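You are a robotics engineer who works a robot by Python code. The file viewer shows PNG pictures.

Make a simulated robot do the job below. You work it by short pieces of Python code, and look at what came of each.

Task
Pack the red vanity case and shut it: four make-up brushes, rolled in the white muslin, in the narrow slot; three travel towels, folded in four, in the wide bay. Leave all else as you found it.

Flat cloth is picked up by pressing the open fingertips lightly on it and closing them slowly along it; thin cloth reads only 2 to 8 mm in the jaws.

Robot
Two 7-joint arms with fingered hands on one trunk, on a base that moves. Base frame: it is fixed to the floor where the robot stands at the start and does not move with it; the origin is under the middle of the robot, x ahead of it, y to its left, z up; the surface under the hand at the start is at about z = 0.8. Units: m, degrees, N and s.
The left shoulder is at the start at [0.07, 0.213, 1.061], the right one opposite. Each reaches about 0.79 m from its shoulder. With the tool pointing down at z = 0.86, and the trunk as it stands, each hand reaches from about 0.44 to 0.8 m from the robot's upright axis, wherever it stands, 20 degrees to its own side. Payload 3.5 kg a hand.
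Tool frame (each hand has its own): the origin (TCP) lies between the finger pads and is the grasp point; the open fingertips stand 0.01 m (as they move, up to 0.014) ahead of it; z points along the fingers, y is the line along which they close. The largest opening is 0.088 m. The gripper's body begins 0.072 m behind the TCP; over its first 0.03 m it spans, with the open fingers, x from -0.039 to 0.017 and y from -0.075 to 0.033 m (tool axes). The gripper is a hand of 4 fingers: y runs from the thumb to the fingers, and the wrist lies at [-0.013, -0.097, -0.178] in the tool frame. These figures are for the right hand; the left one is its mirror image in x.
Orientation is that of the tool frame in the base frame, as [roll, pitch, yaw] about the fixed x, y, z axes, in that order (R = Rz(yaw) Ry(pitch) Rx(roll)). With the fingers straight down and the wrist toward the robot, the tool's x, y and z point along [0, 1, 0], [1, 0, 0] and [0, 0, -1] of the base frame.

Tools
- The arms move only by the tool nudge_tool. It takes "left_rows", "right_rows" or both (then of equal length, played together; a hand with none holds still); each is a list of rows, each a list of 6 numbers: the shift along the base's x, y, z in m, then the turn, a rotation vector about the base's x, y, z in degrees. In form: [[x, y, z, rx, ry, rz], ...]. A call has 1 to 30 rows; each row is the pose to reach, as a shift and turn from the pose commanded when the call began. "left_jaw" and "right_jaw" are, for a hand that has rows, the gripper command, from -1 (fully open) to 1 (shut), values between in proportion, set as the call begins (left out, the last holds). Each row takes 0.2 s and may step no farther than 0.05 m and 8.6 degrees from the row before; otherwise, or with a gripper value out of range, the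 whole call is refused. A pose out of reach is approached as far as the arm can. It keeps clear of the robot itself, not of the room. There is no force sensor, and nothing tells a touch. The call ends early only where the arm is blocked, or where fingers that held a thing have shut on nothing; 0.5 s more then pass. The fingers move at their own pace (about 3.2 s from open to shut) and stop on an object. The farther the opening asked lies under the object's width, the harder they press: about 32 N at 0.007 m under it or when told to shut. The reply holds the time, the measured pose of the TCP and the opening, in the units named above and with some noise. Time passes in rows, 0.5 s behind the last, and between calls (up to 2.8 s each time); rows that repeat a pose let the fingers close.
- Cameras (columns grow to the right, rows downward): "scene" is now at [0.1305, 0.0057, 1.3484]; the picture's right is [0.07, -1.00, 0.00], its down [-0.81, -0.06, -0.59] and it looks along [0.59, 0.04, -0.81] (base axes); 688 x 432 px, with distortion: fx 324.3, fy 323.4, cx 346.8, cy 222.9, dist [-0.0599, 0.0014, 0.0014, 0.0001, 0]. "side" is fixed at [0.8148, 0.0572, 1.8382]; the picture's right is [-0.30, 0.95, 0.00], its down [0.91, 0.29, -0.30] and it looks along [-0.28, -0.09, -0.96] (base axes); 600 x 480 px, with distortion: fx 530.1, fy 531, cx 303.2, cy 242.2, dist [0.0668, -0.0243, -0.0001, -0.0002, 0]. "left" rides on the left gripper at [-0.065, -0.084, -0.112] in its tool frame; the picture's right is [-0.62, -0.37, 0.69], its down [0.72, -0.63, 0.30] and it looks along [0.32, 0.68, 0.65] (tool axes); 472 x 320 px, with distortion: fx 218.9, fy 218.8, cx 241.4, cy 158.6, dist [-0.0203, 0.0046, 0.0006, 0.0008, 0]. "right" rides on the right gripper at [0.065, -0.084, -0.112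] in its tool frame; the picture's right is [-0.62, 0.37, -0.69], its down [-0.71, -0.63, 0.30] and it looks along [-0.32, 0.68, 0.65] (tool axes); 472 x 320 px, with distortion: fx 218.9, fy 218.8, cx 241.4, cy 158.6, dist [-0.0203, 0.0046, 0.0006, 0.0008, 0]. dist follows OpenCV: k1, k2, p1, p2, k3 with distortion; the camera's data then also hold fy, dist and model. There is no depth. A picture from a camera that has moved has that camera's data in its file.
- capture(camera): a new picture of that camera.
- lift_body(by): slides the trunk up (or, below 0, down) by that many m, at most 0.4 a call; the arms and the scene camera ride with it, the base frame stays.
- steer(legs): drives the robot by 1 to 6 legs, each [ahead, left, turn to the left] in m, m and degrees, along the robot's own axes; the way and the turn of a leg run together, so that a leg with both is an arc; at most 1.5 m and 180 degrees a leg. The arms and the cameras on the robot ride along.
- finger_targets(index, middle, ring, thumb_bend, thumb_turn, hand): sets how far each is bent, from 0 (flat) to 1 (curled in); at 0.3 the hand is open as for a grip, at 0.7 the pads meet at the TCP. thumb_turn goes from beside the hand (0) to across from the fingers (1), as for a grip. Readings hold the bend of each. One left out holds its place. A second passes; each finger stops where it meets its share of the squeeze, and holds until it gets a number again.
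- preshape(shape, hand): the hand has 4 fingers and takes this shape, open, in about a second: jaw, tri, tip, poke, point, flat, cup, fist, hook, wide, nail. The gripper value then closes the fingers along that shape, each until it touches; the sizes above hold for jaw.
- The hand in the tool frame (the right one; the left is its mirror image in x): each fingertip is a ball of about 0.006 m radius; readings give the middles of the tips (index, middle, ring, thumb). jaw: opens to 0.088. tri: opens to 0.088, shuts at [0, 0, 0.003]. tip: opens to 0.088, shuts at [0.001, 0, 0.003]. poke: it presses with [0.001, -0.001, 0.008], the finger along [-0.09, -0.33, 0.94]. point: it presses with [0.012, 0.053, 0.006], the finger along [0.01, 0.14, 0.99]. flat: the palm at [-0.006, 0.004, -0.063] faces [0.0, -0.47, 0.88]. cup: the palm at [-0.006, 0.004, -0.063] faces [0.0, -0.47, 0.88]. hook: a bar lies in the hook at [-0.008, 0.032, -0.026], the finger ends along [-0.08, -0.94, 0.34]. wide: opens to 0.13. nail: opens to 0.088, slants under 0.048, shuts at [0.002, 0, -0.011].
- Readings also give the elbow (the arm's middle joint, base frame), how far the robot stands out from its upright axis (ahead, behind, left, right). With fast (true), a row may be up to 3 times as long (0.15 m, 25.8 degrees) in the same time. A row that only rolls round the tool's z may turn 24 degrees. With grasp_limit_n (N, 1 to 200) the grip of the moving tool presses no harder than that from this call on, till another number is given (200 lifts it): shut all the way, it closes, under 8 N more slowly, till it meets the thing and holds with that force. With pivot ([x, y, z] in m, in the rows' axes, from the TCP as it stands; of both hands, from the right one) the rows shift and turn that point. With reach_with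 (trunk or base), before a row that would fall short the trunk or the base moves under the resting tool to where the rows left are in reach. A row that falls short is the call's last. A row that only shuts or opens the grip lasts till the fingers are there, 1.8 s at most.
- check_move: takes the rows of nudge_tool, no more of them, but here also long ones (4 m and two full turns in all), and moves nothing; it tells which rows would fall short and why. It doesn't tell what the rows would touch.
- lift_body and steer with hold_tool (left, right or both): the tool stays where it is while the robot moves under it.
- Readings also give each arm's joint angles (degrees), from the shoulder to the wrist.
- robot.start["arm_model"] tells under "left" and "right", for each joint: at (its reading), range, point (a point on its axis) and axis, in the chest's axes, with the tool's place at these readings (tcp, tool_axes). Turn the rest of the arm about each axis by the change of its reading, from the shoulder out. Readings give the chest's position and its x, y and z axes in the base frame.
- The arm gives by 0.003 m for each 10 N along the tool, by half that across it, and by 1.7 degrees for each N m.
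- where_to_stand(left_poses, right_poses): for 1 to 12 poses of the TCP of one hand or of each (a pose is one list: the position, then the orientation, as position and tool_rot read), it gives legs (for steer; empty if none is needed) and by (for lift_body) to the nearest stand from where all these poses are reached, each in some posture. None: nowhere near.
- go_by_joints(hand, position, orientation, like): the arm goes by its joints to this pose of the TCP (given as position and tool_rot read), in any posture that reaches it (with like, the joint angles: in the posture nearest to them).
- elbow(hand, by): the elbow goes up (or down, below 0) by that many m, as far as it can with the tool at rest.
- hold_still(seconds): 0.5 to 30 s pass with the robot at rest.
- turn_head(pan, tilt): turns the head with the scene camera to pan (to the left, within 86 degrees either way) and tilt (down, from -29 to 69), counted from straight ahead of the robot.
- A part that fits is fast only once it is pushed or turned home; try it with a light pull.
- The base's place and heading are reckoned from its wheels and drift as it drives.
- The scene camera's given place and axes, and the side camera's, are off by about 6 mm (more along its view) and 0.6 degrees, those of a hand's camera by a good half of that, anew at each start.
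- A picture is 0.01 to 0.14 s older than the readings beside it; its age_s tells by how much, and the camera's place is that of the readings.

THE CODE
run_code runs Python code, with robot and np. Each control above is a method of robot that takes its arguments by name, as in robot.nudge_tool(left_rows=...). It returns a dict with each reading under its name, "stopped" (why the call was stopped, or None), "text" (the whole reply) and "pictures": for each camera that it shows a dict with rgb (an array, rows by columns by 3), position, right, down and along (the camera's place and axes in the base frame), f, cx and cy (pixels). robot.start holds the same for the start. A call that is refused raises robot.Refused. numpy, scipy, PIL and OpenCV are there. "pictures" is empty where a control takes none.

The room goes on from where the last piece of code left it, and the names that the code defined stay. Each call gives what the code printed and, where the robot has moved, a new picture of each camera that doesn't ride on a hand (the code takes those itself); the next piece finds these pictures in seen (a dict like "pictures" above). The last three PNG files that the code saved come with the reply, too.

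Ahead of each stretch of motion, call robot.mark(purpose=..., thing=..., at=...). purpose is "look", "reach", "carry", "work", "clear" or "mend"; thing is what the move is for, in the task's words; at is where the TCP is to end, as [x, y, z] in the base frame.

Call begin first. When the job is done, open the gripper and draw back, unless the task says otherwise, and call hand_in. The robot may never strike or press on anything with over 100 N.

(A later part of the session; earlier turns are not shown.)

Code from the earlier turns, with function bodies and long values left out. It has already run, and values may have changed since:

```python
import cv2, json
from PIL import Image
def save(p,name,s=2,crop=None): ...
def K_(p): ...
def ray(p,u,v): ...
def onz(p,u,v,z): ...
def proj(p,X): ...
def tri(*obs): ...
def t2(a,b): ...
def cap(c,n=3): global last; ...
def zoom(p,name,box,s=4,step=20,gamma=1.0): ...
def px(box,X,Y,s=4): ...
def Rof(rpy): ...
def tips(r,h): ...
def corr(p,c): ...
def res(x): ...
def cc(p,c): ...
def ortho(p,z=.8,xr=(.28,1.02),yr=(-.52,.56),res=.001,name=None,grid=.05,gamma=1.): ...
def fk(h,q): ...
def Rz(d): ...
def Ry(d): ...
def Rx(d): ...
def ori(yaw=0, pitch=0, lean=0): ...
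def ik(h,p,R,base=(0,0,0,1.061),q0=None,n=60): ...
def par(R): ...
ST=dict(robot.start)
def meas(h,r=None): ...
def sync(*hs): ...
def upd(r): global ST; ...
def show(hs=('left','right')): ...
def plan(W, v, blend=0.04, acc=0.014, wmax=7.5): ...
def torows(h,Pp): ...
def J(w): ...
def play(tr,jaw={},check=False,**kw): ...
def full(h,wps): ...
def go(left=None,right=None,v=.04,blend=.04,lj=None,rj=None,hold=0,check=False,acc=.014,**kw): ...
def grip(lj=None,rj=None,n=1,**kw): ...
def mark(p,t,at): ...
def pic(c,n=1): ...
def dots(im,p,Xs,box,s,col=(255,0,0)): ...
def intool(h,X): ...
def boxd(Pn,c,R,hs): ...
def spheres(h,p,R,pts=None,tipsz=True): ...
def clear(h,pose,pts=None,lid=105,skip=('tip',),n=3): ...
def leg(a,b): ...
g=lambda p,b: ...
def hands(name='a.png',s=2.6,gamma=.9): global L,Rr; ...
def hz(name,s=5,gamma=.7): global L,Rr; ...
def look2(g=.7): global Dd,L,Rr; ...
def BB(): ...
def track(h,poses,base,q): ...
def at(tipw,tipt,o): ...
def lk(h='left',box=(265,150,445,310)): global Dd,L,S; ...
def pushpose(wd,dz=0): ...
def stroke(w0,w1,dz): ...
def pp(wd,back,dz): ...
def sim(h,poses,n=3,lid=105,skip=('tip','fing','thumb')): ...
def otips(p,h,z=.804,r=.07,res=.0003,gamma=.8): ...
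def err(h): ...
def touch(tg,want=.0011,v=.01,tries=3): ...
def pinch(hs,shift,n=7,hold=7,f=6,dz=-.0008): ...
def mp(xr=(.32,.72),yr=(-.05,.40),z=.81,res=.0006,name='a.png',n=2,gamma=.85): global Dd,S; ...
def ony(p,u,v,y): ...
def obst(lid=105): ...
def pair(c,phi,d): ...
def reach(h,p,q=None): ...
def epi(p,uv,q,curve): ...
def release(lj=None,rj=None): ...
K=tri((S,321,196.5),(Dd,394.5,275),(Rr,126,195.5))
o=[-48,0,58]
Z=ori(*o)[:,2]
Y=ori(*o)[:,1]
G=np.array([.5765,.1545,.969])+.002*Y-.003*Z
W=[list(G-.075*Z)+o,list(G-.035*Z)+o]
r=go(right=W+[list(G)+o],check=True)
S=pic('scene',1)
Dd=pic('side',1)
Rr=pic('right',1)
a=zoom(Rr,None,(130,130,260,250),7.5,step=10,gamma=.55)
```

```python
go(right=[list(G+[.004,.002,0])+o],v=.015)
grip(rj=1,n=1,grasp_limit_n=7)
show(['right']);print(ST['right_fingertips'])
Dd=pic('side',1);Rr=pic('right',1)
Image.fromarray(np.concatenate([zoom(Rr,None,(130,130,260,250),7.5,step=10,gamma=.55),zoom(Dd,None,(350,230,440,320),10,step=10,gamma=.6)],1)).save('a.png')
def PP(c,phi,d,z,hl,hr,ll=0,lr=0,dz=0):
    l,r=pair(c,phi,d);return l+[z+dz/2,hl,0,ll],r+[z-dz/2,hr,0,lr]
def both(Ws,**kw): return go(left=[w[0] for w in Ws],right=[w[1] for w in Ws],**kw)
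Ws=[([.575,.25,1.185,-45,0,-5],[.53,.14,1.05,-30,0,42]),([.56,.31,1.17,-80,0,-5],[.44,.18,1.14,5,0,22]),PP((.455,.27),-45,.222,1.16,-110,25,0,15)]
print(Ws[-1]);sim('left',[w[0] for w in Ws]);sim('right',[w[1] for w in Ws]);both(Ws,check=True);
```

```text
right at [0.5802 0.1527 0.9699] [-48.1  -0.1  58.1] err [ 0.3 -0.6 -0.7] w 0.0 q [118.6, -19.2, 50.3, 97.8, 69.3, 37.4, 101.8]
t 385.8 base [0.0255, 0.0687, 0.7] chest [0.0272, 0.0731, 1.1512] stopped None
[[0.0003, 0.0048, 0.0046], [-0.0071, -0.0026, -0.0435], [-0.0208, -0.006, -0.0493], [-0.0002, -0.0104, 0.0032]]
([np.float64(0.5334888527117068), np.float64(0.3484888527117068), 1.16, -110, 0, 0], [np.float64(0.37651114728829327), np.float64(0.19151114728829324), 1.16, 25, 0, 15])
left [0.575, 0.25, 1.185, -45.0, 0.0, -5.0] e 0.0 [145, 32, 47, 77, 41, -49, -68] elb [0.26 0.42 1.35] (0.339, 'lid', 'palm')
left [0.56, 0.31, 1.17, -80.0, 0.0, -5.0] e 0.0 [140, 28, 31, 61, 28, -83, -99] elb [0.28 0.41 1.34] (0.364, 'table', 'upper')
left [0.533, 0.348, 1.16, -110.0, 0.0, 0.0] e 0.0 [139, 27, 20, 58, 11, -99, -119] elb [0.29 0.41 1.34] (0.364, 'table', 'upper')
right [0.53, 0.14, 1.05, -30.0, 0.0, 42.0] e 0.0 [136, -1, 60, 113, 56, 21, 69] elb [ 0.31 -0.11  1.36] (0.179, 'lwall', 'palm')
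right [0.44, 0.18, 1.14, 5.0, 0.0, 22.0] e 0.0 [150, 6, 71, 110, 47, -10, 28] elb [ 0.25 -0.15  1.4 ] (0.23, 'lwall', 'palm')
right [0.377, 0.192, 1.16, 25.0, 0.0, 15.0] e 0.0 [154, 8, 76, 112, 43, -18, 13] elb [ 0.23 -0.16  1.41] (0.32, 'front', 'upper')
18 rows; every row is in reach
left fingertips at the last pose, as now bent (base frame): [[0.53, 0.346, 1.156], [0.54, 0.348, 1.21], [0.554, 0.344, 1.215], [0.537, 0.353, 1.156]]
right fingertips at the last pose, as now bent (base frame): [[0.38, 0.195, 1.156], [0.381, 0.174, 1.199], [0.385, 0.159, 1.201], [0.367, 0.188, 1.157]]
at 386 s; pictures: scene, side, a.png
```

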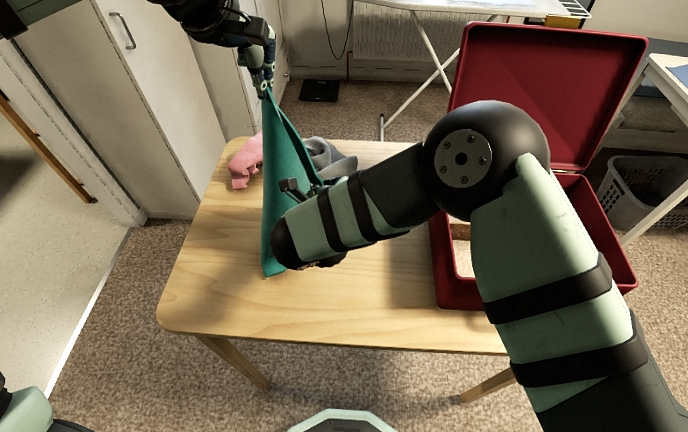

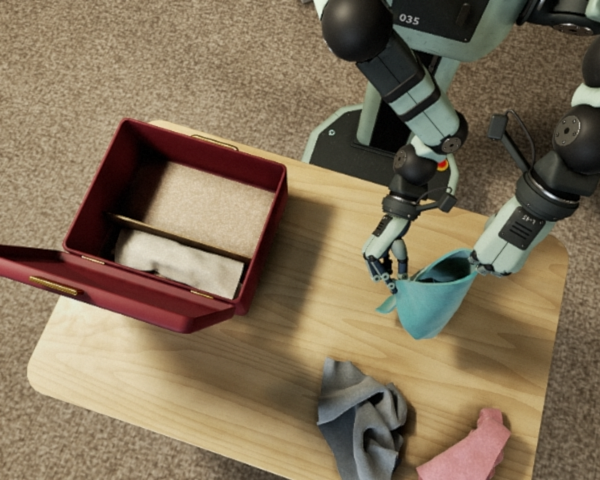

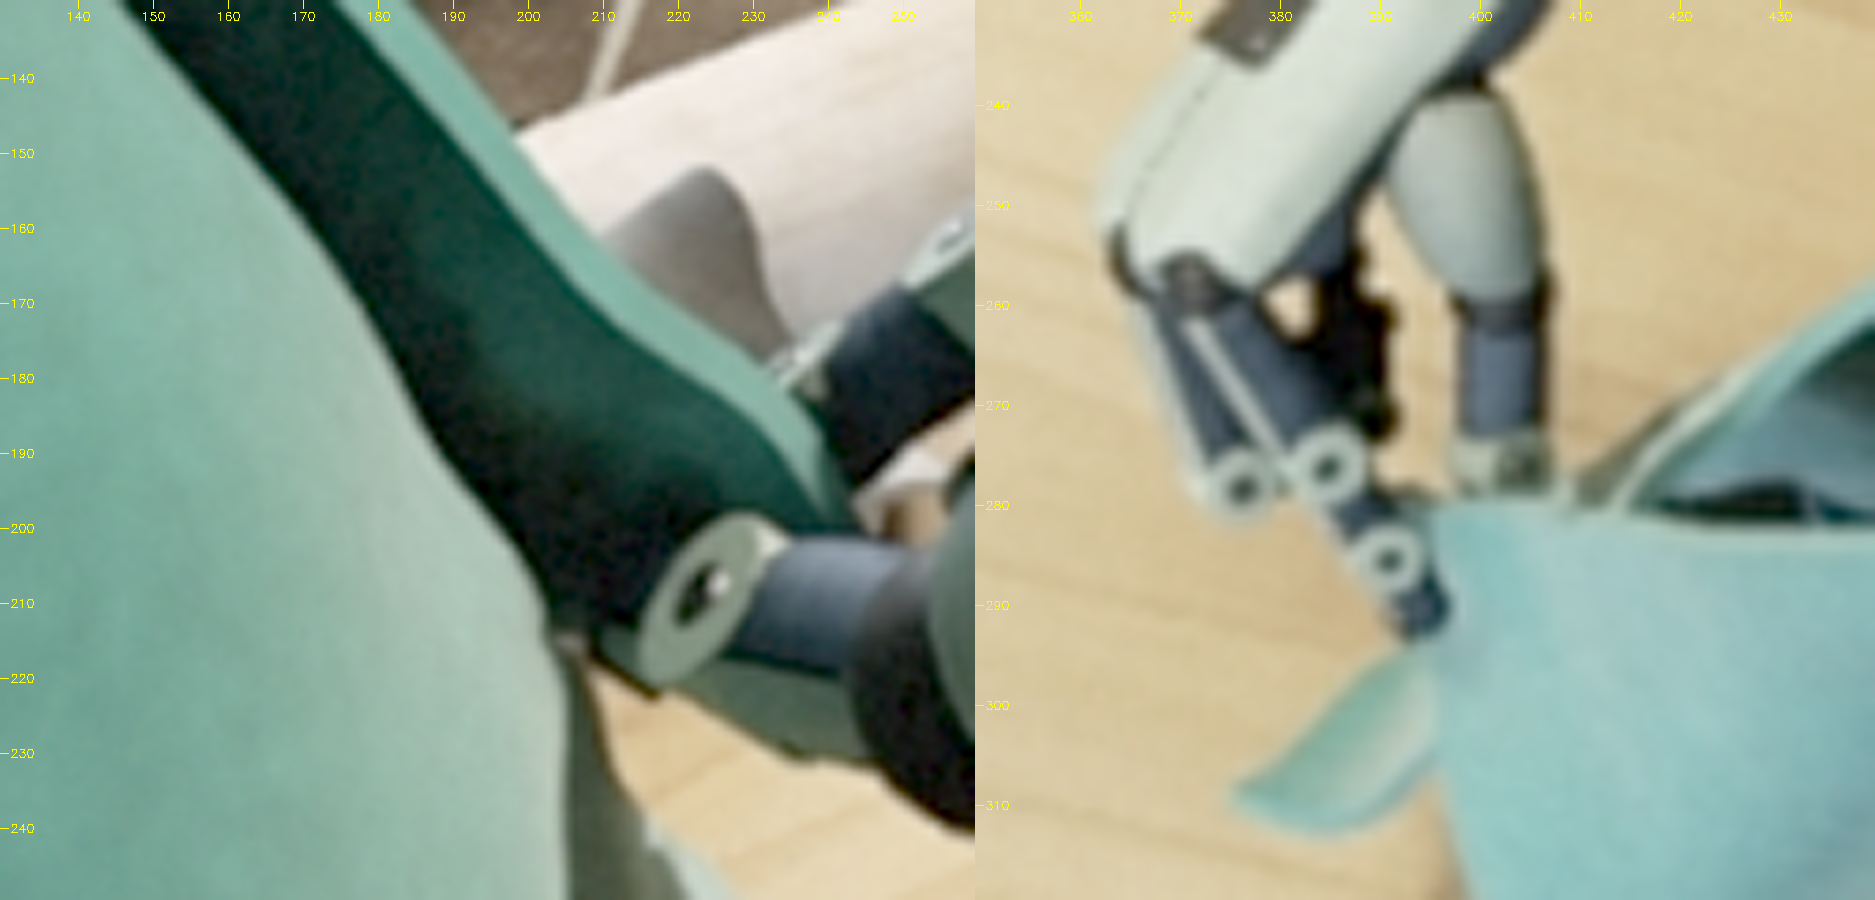

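```python
mark('work','teal travel towel',[.455,.27,1.16])
both(Ws,v=.04,blend=.05,acc=.01)
show(['left','right']);print(ST['left_fingertips'],ST['right_fingertips'])
```

```text
left at [0.5329 0.3502 1.16  ] [-110.3    0.    -0.2] err [-0.6  1.7  0. ] w 0.0 q [140.5, 27.9, 19.9, 59.6, 6.9, -98.6, -114.9]
right at [0.3767 0.1914 1.1596] [24.9  0.1 15.1] err [ 0.2 -0.1 -0.4] w 0.0 q [154.6, 9.1, 75.6, 113.4, 42.0, -17.7, 13.4]
t 390.1 base [0.0255, 0.0687, 0.7] chest [0.0271, 0.0729, 1.152] stopped None
[[-0.0025, 0.0024, 0.0026], [0.0066, -0.0022, -0.0501], [0.0212, -0.0029, -0.0548], [0.0062, -0.0038, 0.003]] [[0.0009, 0.0025, 0.0037], [-0.0071, -0.002, -0.0503], [-0.0214, -0.004, -0.0553], [0.0029, -0.0119, 0.0038]]
at 390 s; pictures: scene, side
```

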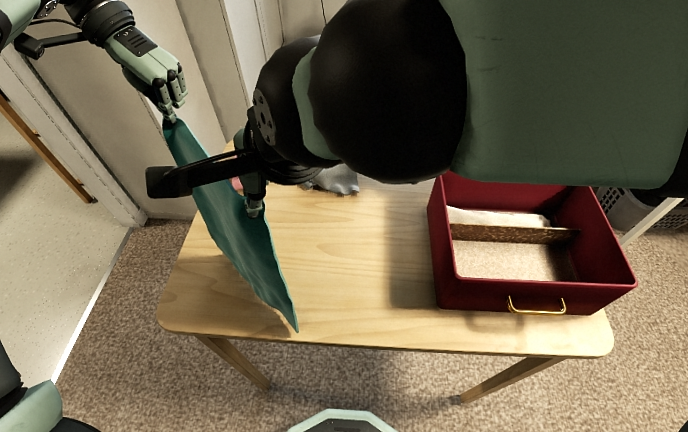

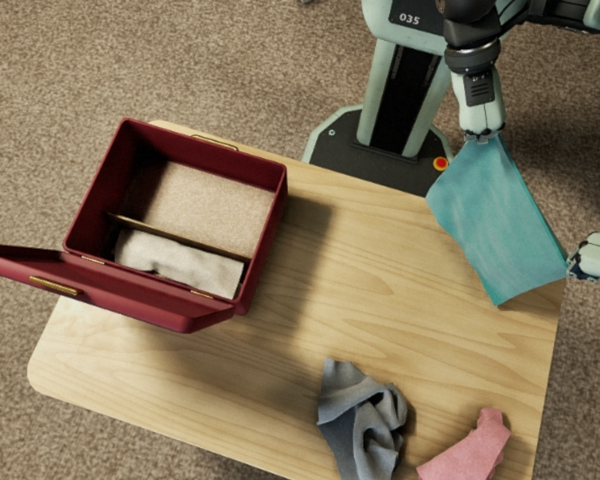

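```python
hands('b.png')
S=pic('scene',1);Dd=pic('side',1)
Image.fromarray(np.concatenate([zoom(S,None,(80,40,380,340),3,gamma=.6),zoom(Dd,None,(380,100,600,325),4,gamma=.7)],1)).save('a.png')
```

```text
at 393 s; pictures: b.png, a.png
```

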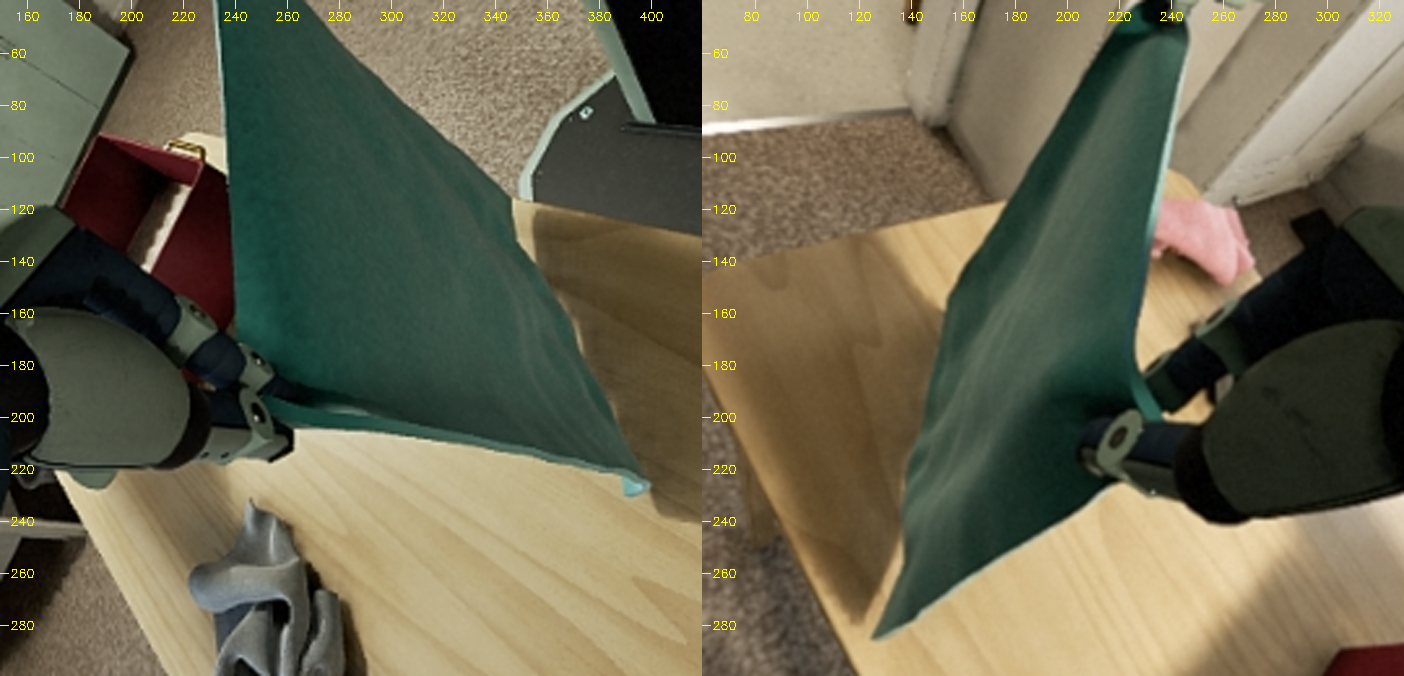

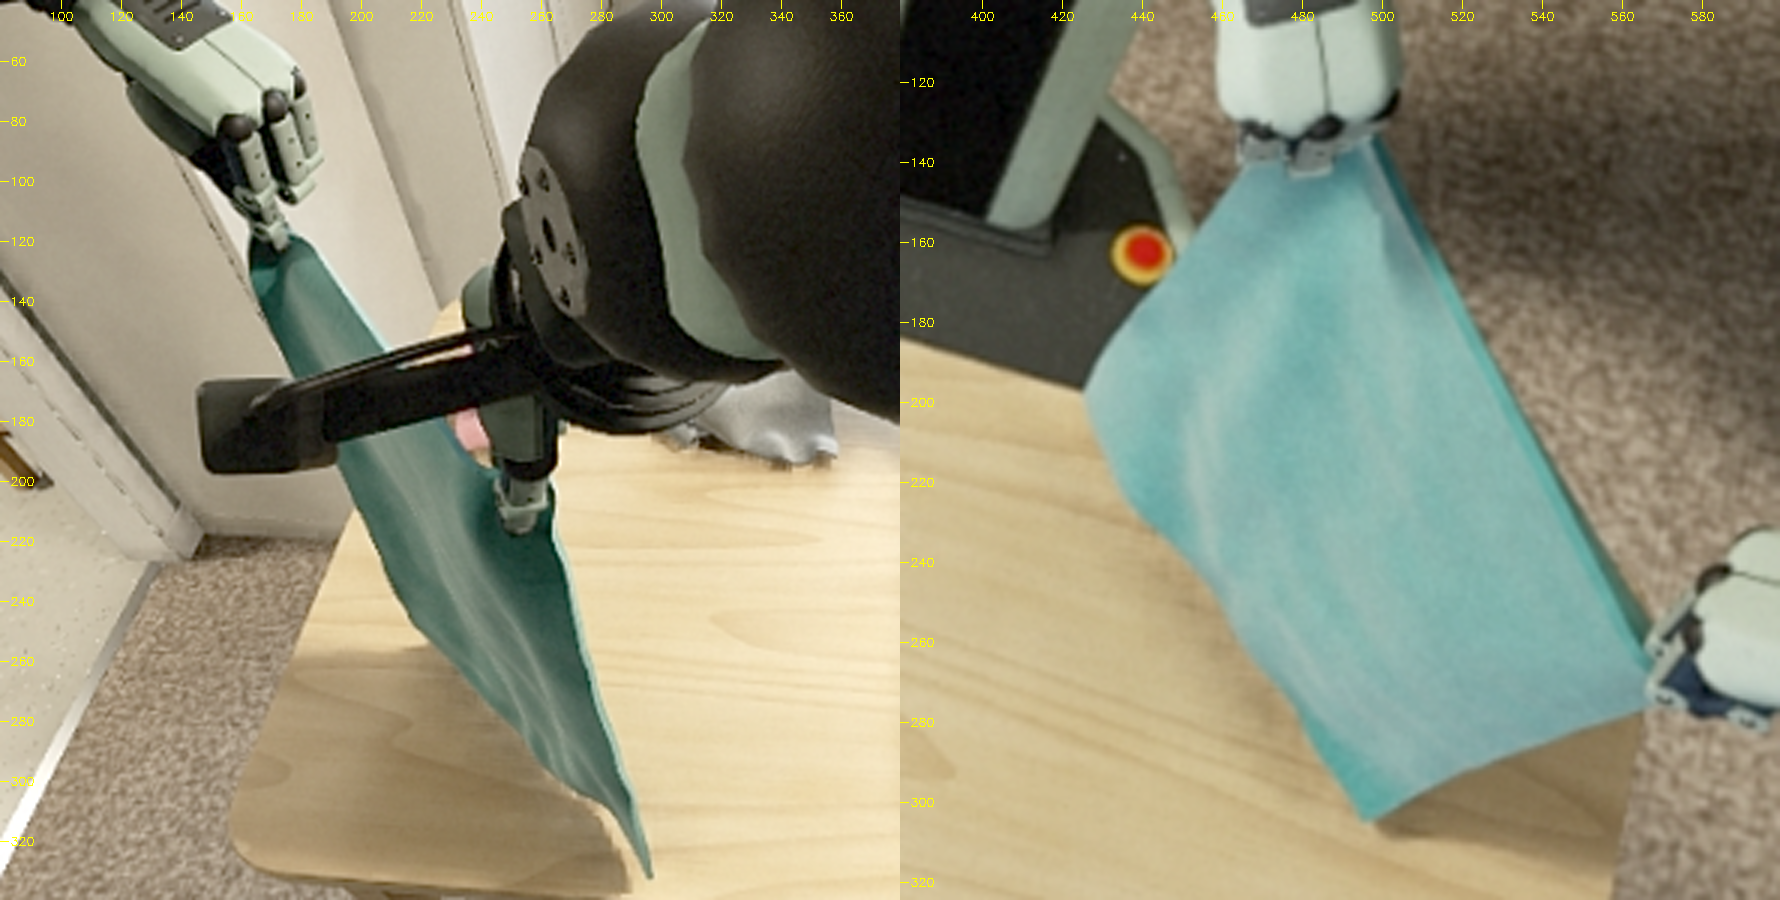

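```python
c0=np.array([.455,.27]);dv=np.array([.7071,-.7071])
Ws=[PP(c0+.04*dv,-45,.218,1.133,-110,22,3,13),PP(c0+.075*dv,-45,.218,1.10,-110,20,6,12),PP(c0+.19*dv,-45,.218,.988,-108,15,16,8)]
r=both(Ws,check=True)
if 'every row' in r['text']: both(Ws,v=.03,blend=.03,acc=.01)
show(['left','right'])
mp((.33,.73),(-.02,.40),.805,.00045)
```

```text
9 rows; every row is in reach
left fingertips at the last pose, as now bent (base frame): [[0.664, 0.212, 0.984], [0.66, 0.217, 1.038], [0.672, 0.214, 1.047], [0.673, 0.215, 0.987]]
right fingertips at the last pose, as now bent (base frame): [[0.515, 0.061, 0.985], [0.514, 0.044, 1.036], [0.516, 0.03, 1.039], [0.5, 0.059, 0.984]]
left at [0.6659 0.2137 0.988 ] [-1.083e+02  1.000e-01  1.570e+01] err [-0.5  1.   0. ] w 0.0 q [109.1, 16.5, 36.1, 44.7, -1.2, -69.6, -114.6]
right at [0.5122 0.0592 0.9873] [15.1  0.   8. ] err [-0.1  0.6 -0.7] w 0.0 q [134.3, 15.5, 49.9, 115.9, 36.9, 8.4, -4.5]
t 396.3 base [0.0255, 0.0687, 0.7] chest [0.0282, 0.0725, 1.1517] stopped None
at 397 s; pictures: scene, side, a.png
```

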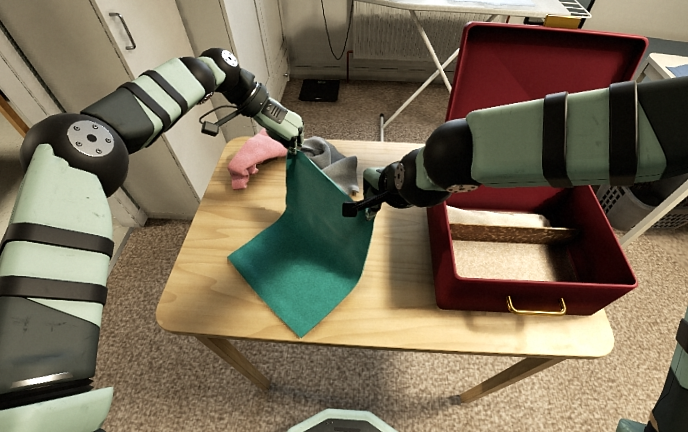

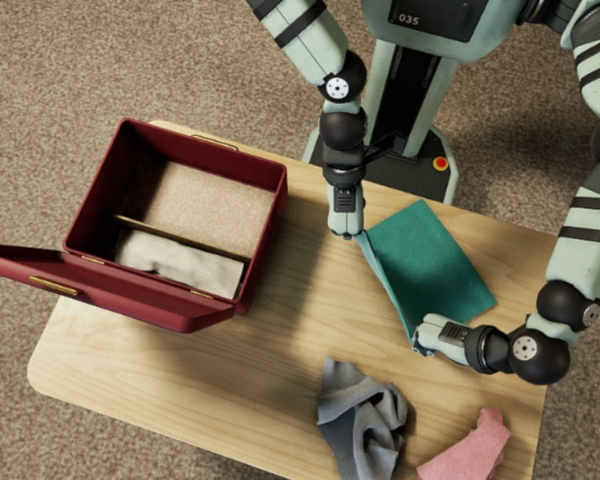

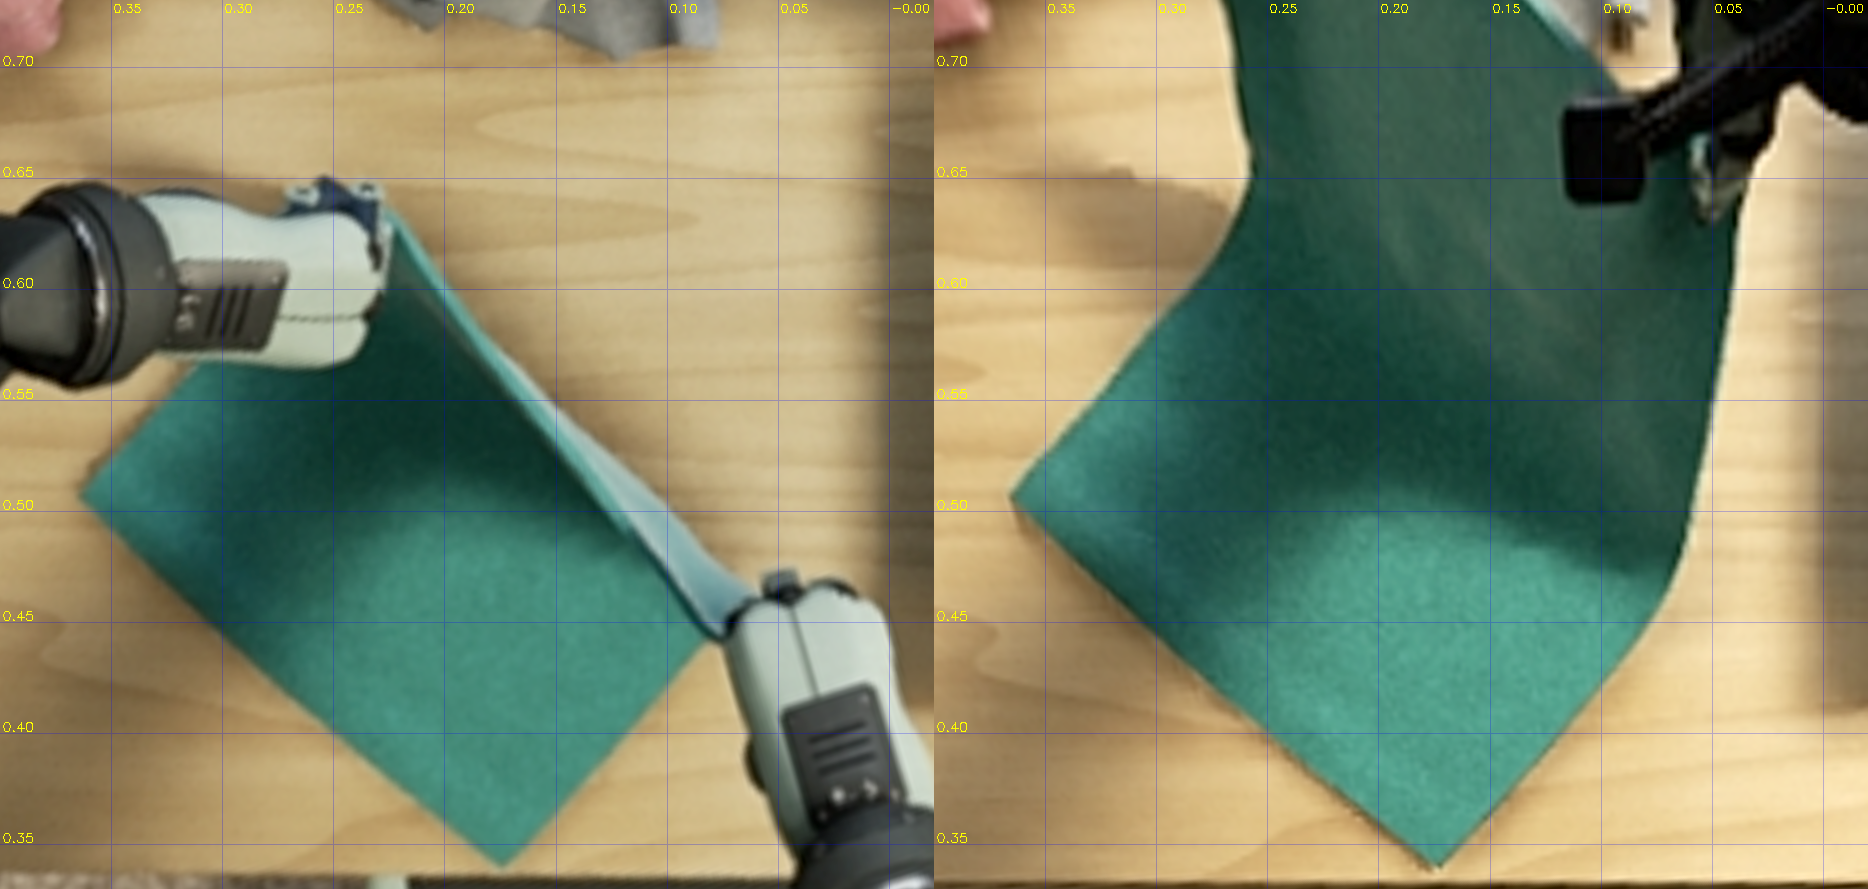

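```python
e0=np.array([.4235,.2685]);ph=-41;dv=np.array([np.cos(np.radians(ph)),np.sin(np.radians(ph))]);uv_=np.array([-dv[1],dv[0]])
Ws=[PP(e0+.11*dv+.008*uv_,-42,.218,.945,-108,25,8,10),PP(e0+.04*dv+.004*uv_,ph,.218,.868,-108,32,0,12),PP(e0+.011*dv+.004*uv_,ph,.218,.825,-108,35,0,12)]
sim('right',[w[1] for w in Ws])
r=both(Ws,check=True)
mark('work','teal travel towel',Ws[-1][1][:3])
if 'every row' in r['text']: both(Ws,v=.028,blend=.03,acc=.008)
show(['left','right'])
mp((.31,.71),(-.02,.40),.808,.00045)
hands('b.png')
```

```text
right [0.439, 0.121, 0.945, 25.0, 0.0, 10.0] e 0.0 [129, 7, 54, 123, 34, 18, -1] elb [ 0.34 -0.15  1.32] (0.15, 'lwall', 'palm')
right [0.385, 0.163, 0.868, 32.0, 0.0, 12.0] e 0.0 [116, -3, 52, 122, 29, 32, -3] elb [ 0.37 -0.1   1.27] (0.102, 'table', 'palm')
right [0.363, 0.182, 0.825, 35.0, 0.0, 12.0] e 0.0002 [109, -9, 49, 118, 27, 37, -7] elb [ 0.38 -0.07  1.23] (0.059, 'table', 'palm')
9 rows; every row is in reach
left fingertips at the last pose, as now bent (base frame): [[0.503, 0.346, 0.822], [0.513, 0.346, 0.875], [0.526, 0.343, 0.88], [0.512, 0.349, 0.822]]
right fingertips at the last pose, as now bent (base frame): [[0.364, 0.185, 0.822], [0.371, 0.167, 0.872], [0.378, 0.153, 0.874], [0.351, 0.178, 0.821]]
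left at [0.505  0.3479 0.8242] [-108.1   -0.2   -0.2] err [-0.9  1.3 -0.8] w 0.0 q [109.6, 35.5, 20.3, 76.3, 5.0, -57.9, -132.5]
right at [0.3626 0.1826 0.825 ] [34.9  0.  11.9] err [-0.3  0.6  0. ] w 0.0 q [109.3, -8.0, 49.5, 119.0, 27.5, 37.5, -6.9]
t 400.2 base [0.0255, 0.0687, 0.7] chest [0.0272, 0.0734, 1.1508] stopped None
at 400 s; pictures: scene, side, a.png, b.png
```

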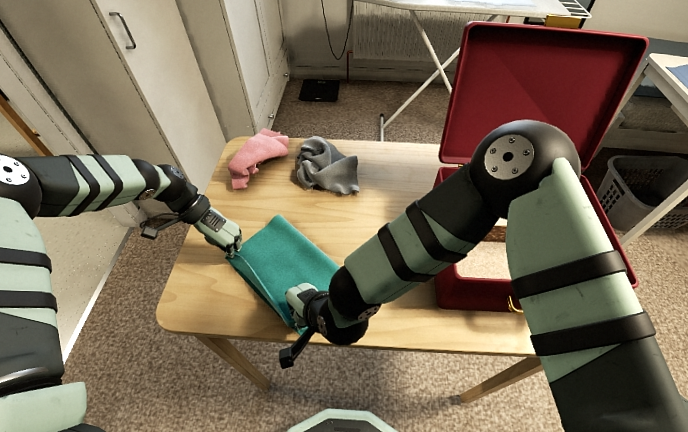

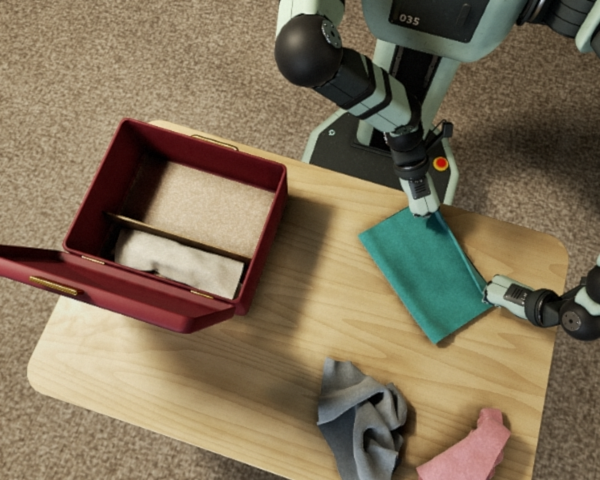

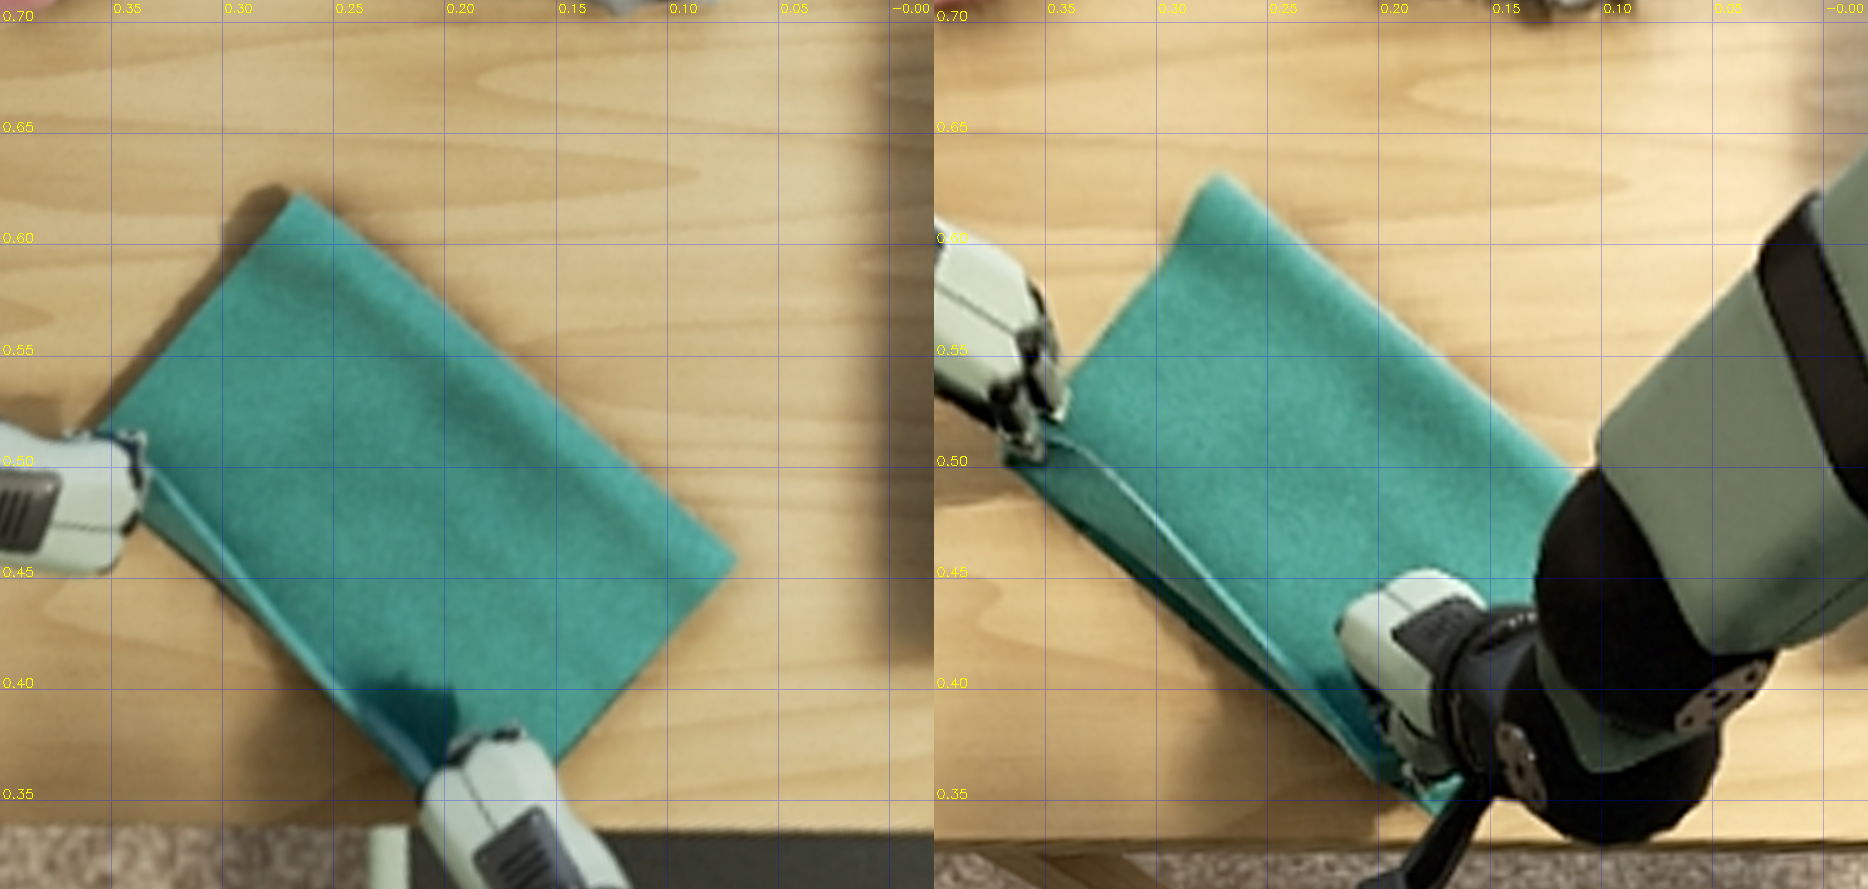

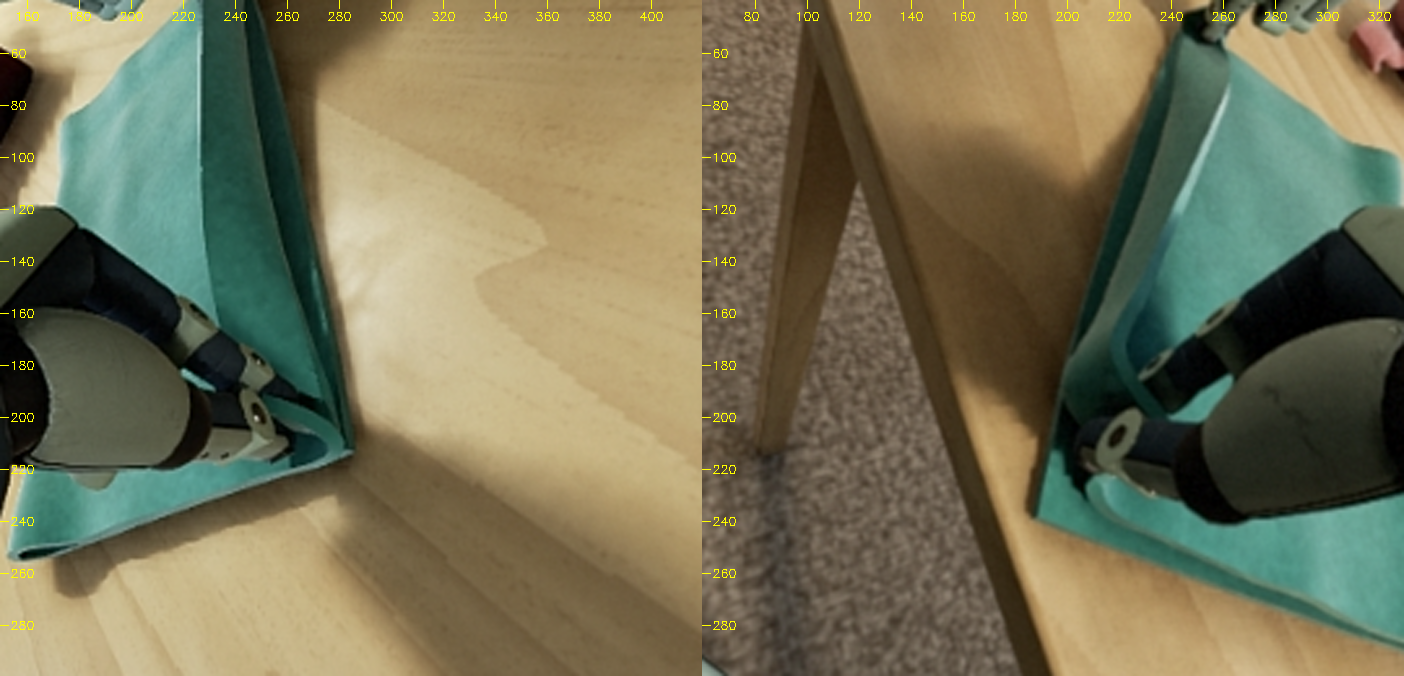

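```python
def E(s,z,hl=-108,hr=35): return PP(e0+s*dv+.004*uv_,ph,.218,z,hl,hr,0,12)
both([E(.05,.87),E(.115,.895),E(.115,.862),E(.075,.836),E(.024,.826)],v=.025,blend=.025,acc=.008)
show(['left','right'])
mp((.31,.71),(-.02,.40),.808,.00045)
hands('b.png')
```

```text
left at [0.5152 0.3387 0.826 ] [-1.082e+02 -2.000e-01 -1.000e-01] err [-0.5  0.7  0. ] w 0.0 q [108.7, 33.5, 20.1, 74.1, 2.0, -58.8, -129.3]
right at [0.373  0.1736 0.8261] [34.9  0.  11.9] err [0.3 0.1 0.1] w 0.0 q [108.4, -4.6, 49.3, 119.0, 26.4, 36.8, -11.0]
t 403.2 base [0.0255, 0.0687, 0.7] chest [0.0274, 0.0731, 1.1507] stopped None
at 403 s; pictures: scene, side, a.png, b.png
```

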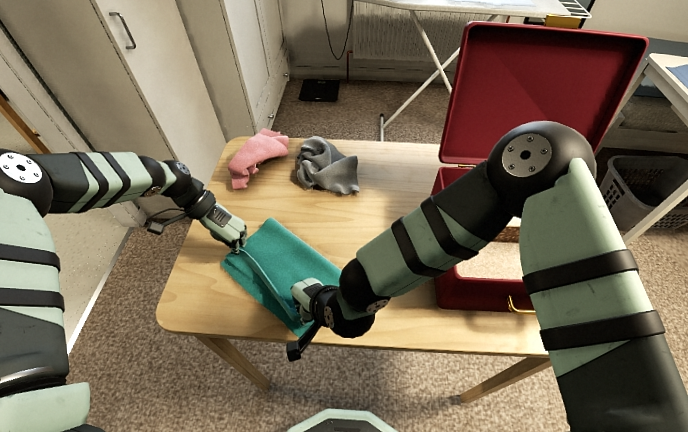

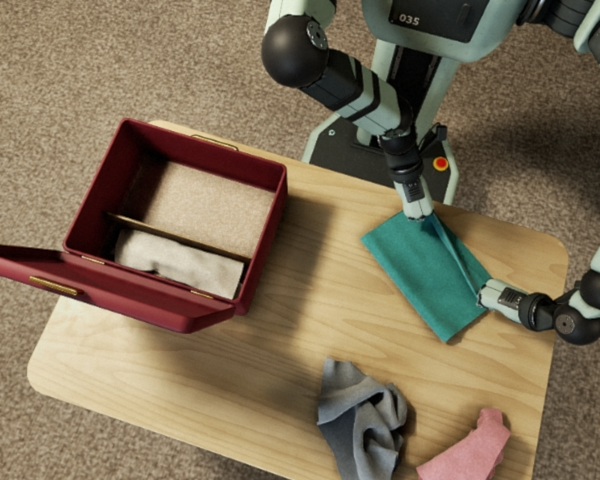

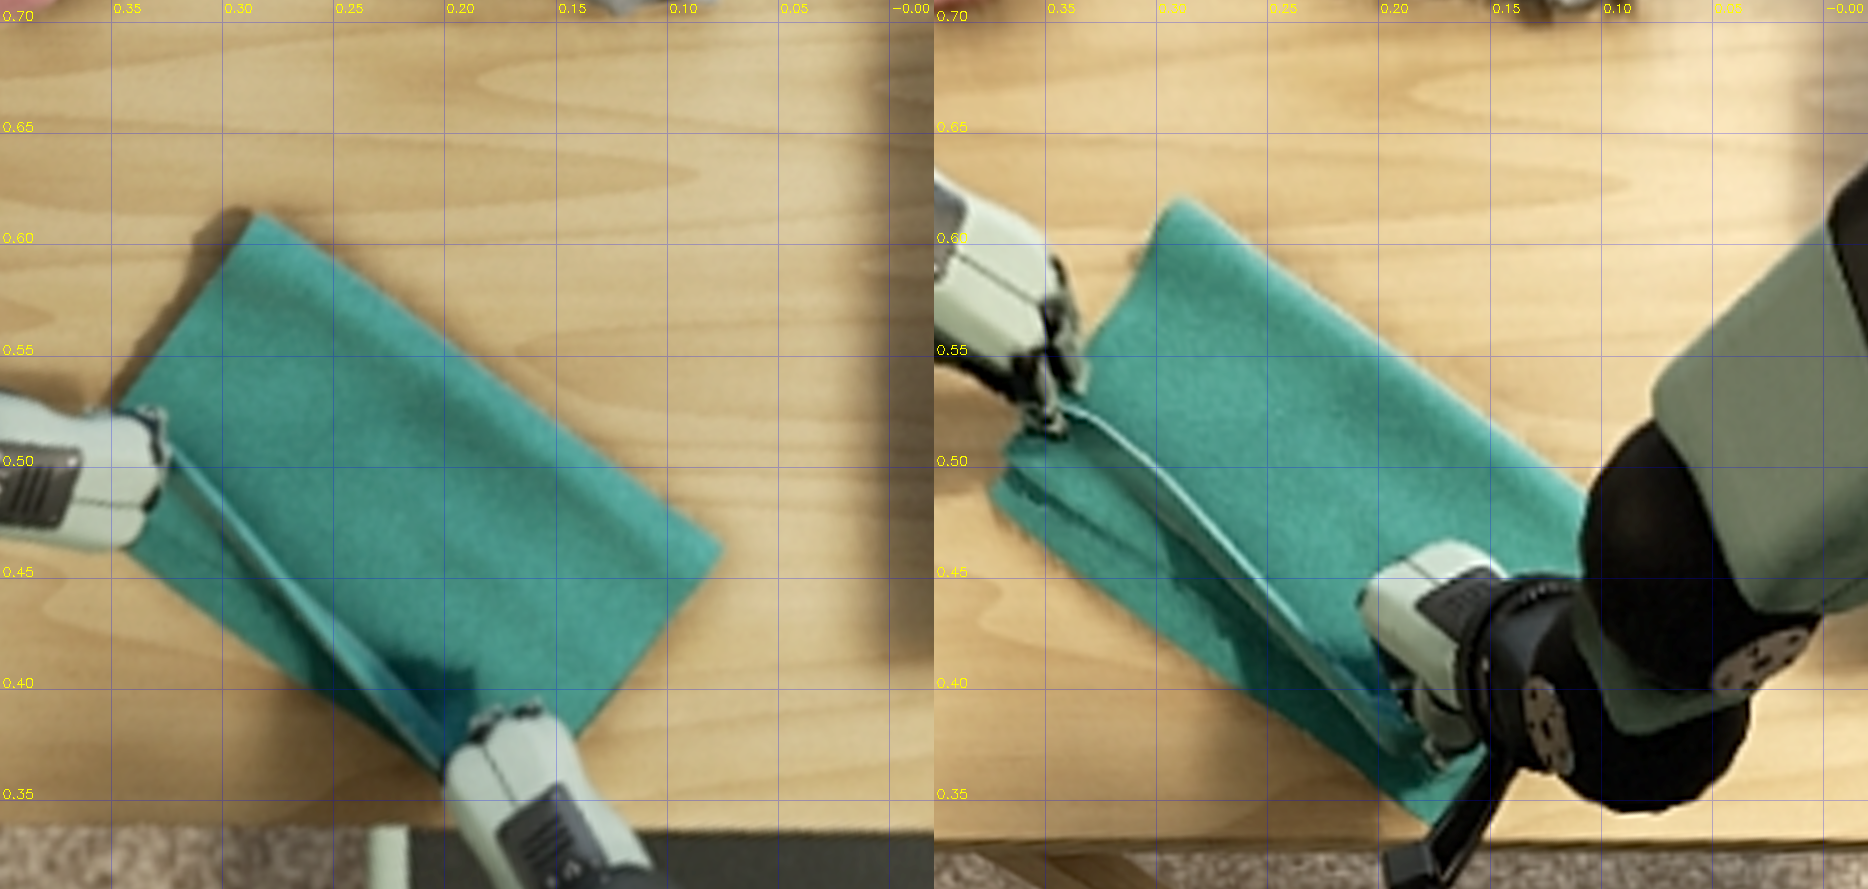

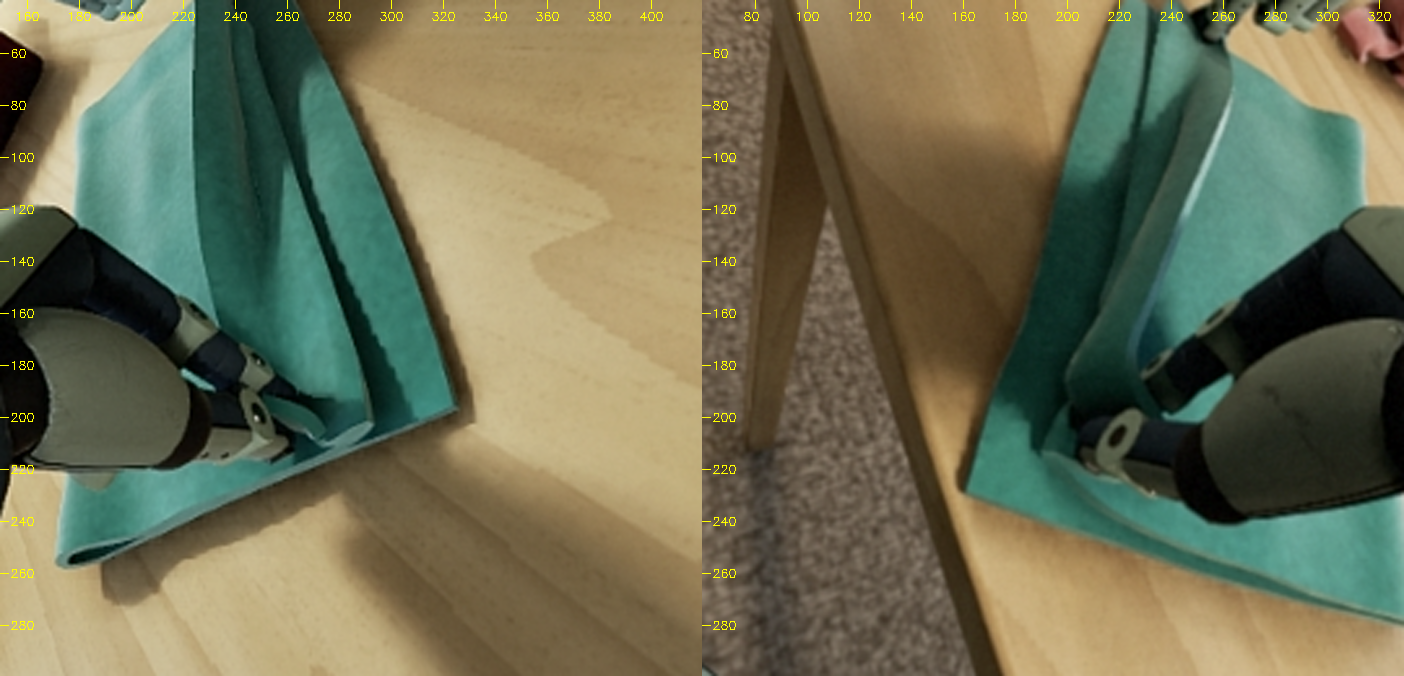

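```python
mark('mend','teal travel towel',[.44,.12,.905])
e0=np.array([.4125,.273]);ph=-39;dv=np.array([np.cos(np.radians(ph)),np.sin(np.radians(ph))]);uv_=np.array([-dv[1],dv[0]])
def E(s,z,hl=-108,hr=30,ll=0): return PP(e0+s*dv+.004*uv_,ph,.218,z,hl,hr,ll,12)
Ws=[E(.05,.88),E(.13,.95,ll=6),E(.235,.98,hr=18,ll=14)]
r=both(Ws,check=True)
if 'every row' in r['text']: both(Ws,v=.03,blend=.03,acc=.008)
show(['left','right'])
mp((.31,.71),(-.02,.40),.805,.00045)
```

```text
9 rows; every row is in reach
left fingertips at the last pose, as now bent (base frame): [[0.664, 0.212, 0.976], [0.661, 0.217, 1.03], [0.673, 0.214, 1.038], [0.672, 0.215, 0.978]]
right fingertips at the last pose, as now bent (base frame): [[0.531, 0.046, 0.977], [0.532, 0.026, 1.027], [0.535, 0.012, 1.029], [0.516, 0.043, 0.976]]
left at [0.6664 0.2124 0.9798] [-108.2    0.2   13.9] err [ 0.2 -0.5 -0.2] w 0.0 q [107.0, 14.8, 36.5, 40.7, 0.1, -72.1, -114.7]
right at [0.5288 0.0433 0.9799] [18.2  0.1 11.9] err [-0.3 -0.2 -0.1] w 0.0 q [130.3, 22.8, 48.7, 113.3, 31.7, 6.7, -15.1]
t 406.2 base [0.0255, 0.0687, 0.7] chest [0.0278, 0.0721, 1.1508] stopped None
at 407 s; pictures: scene, side, a.png
```

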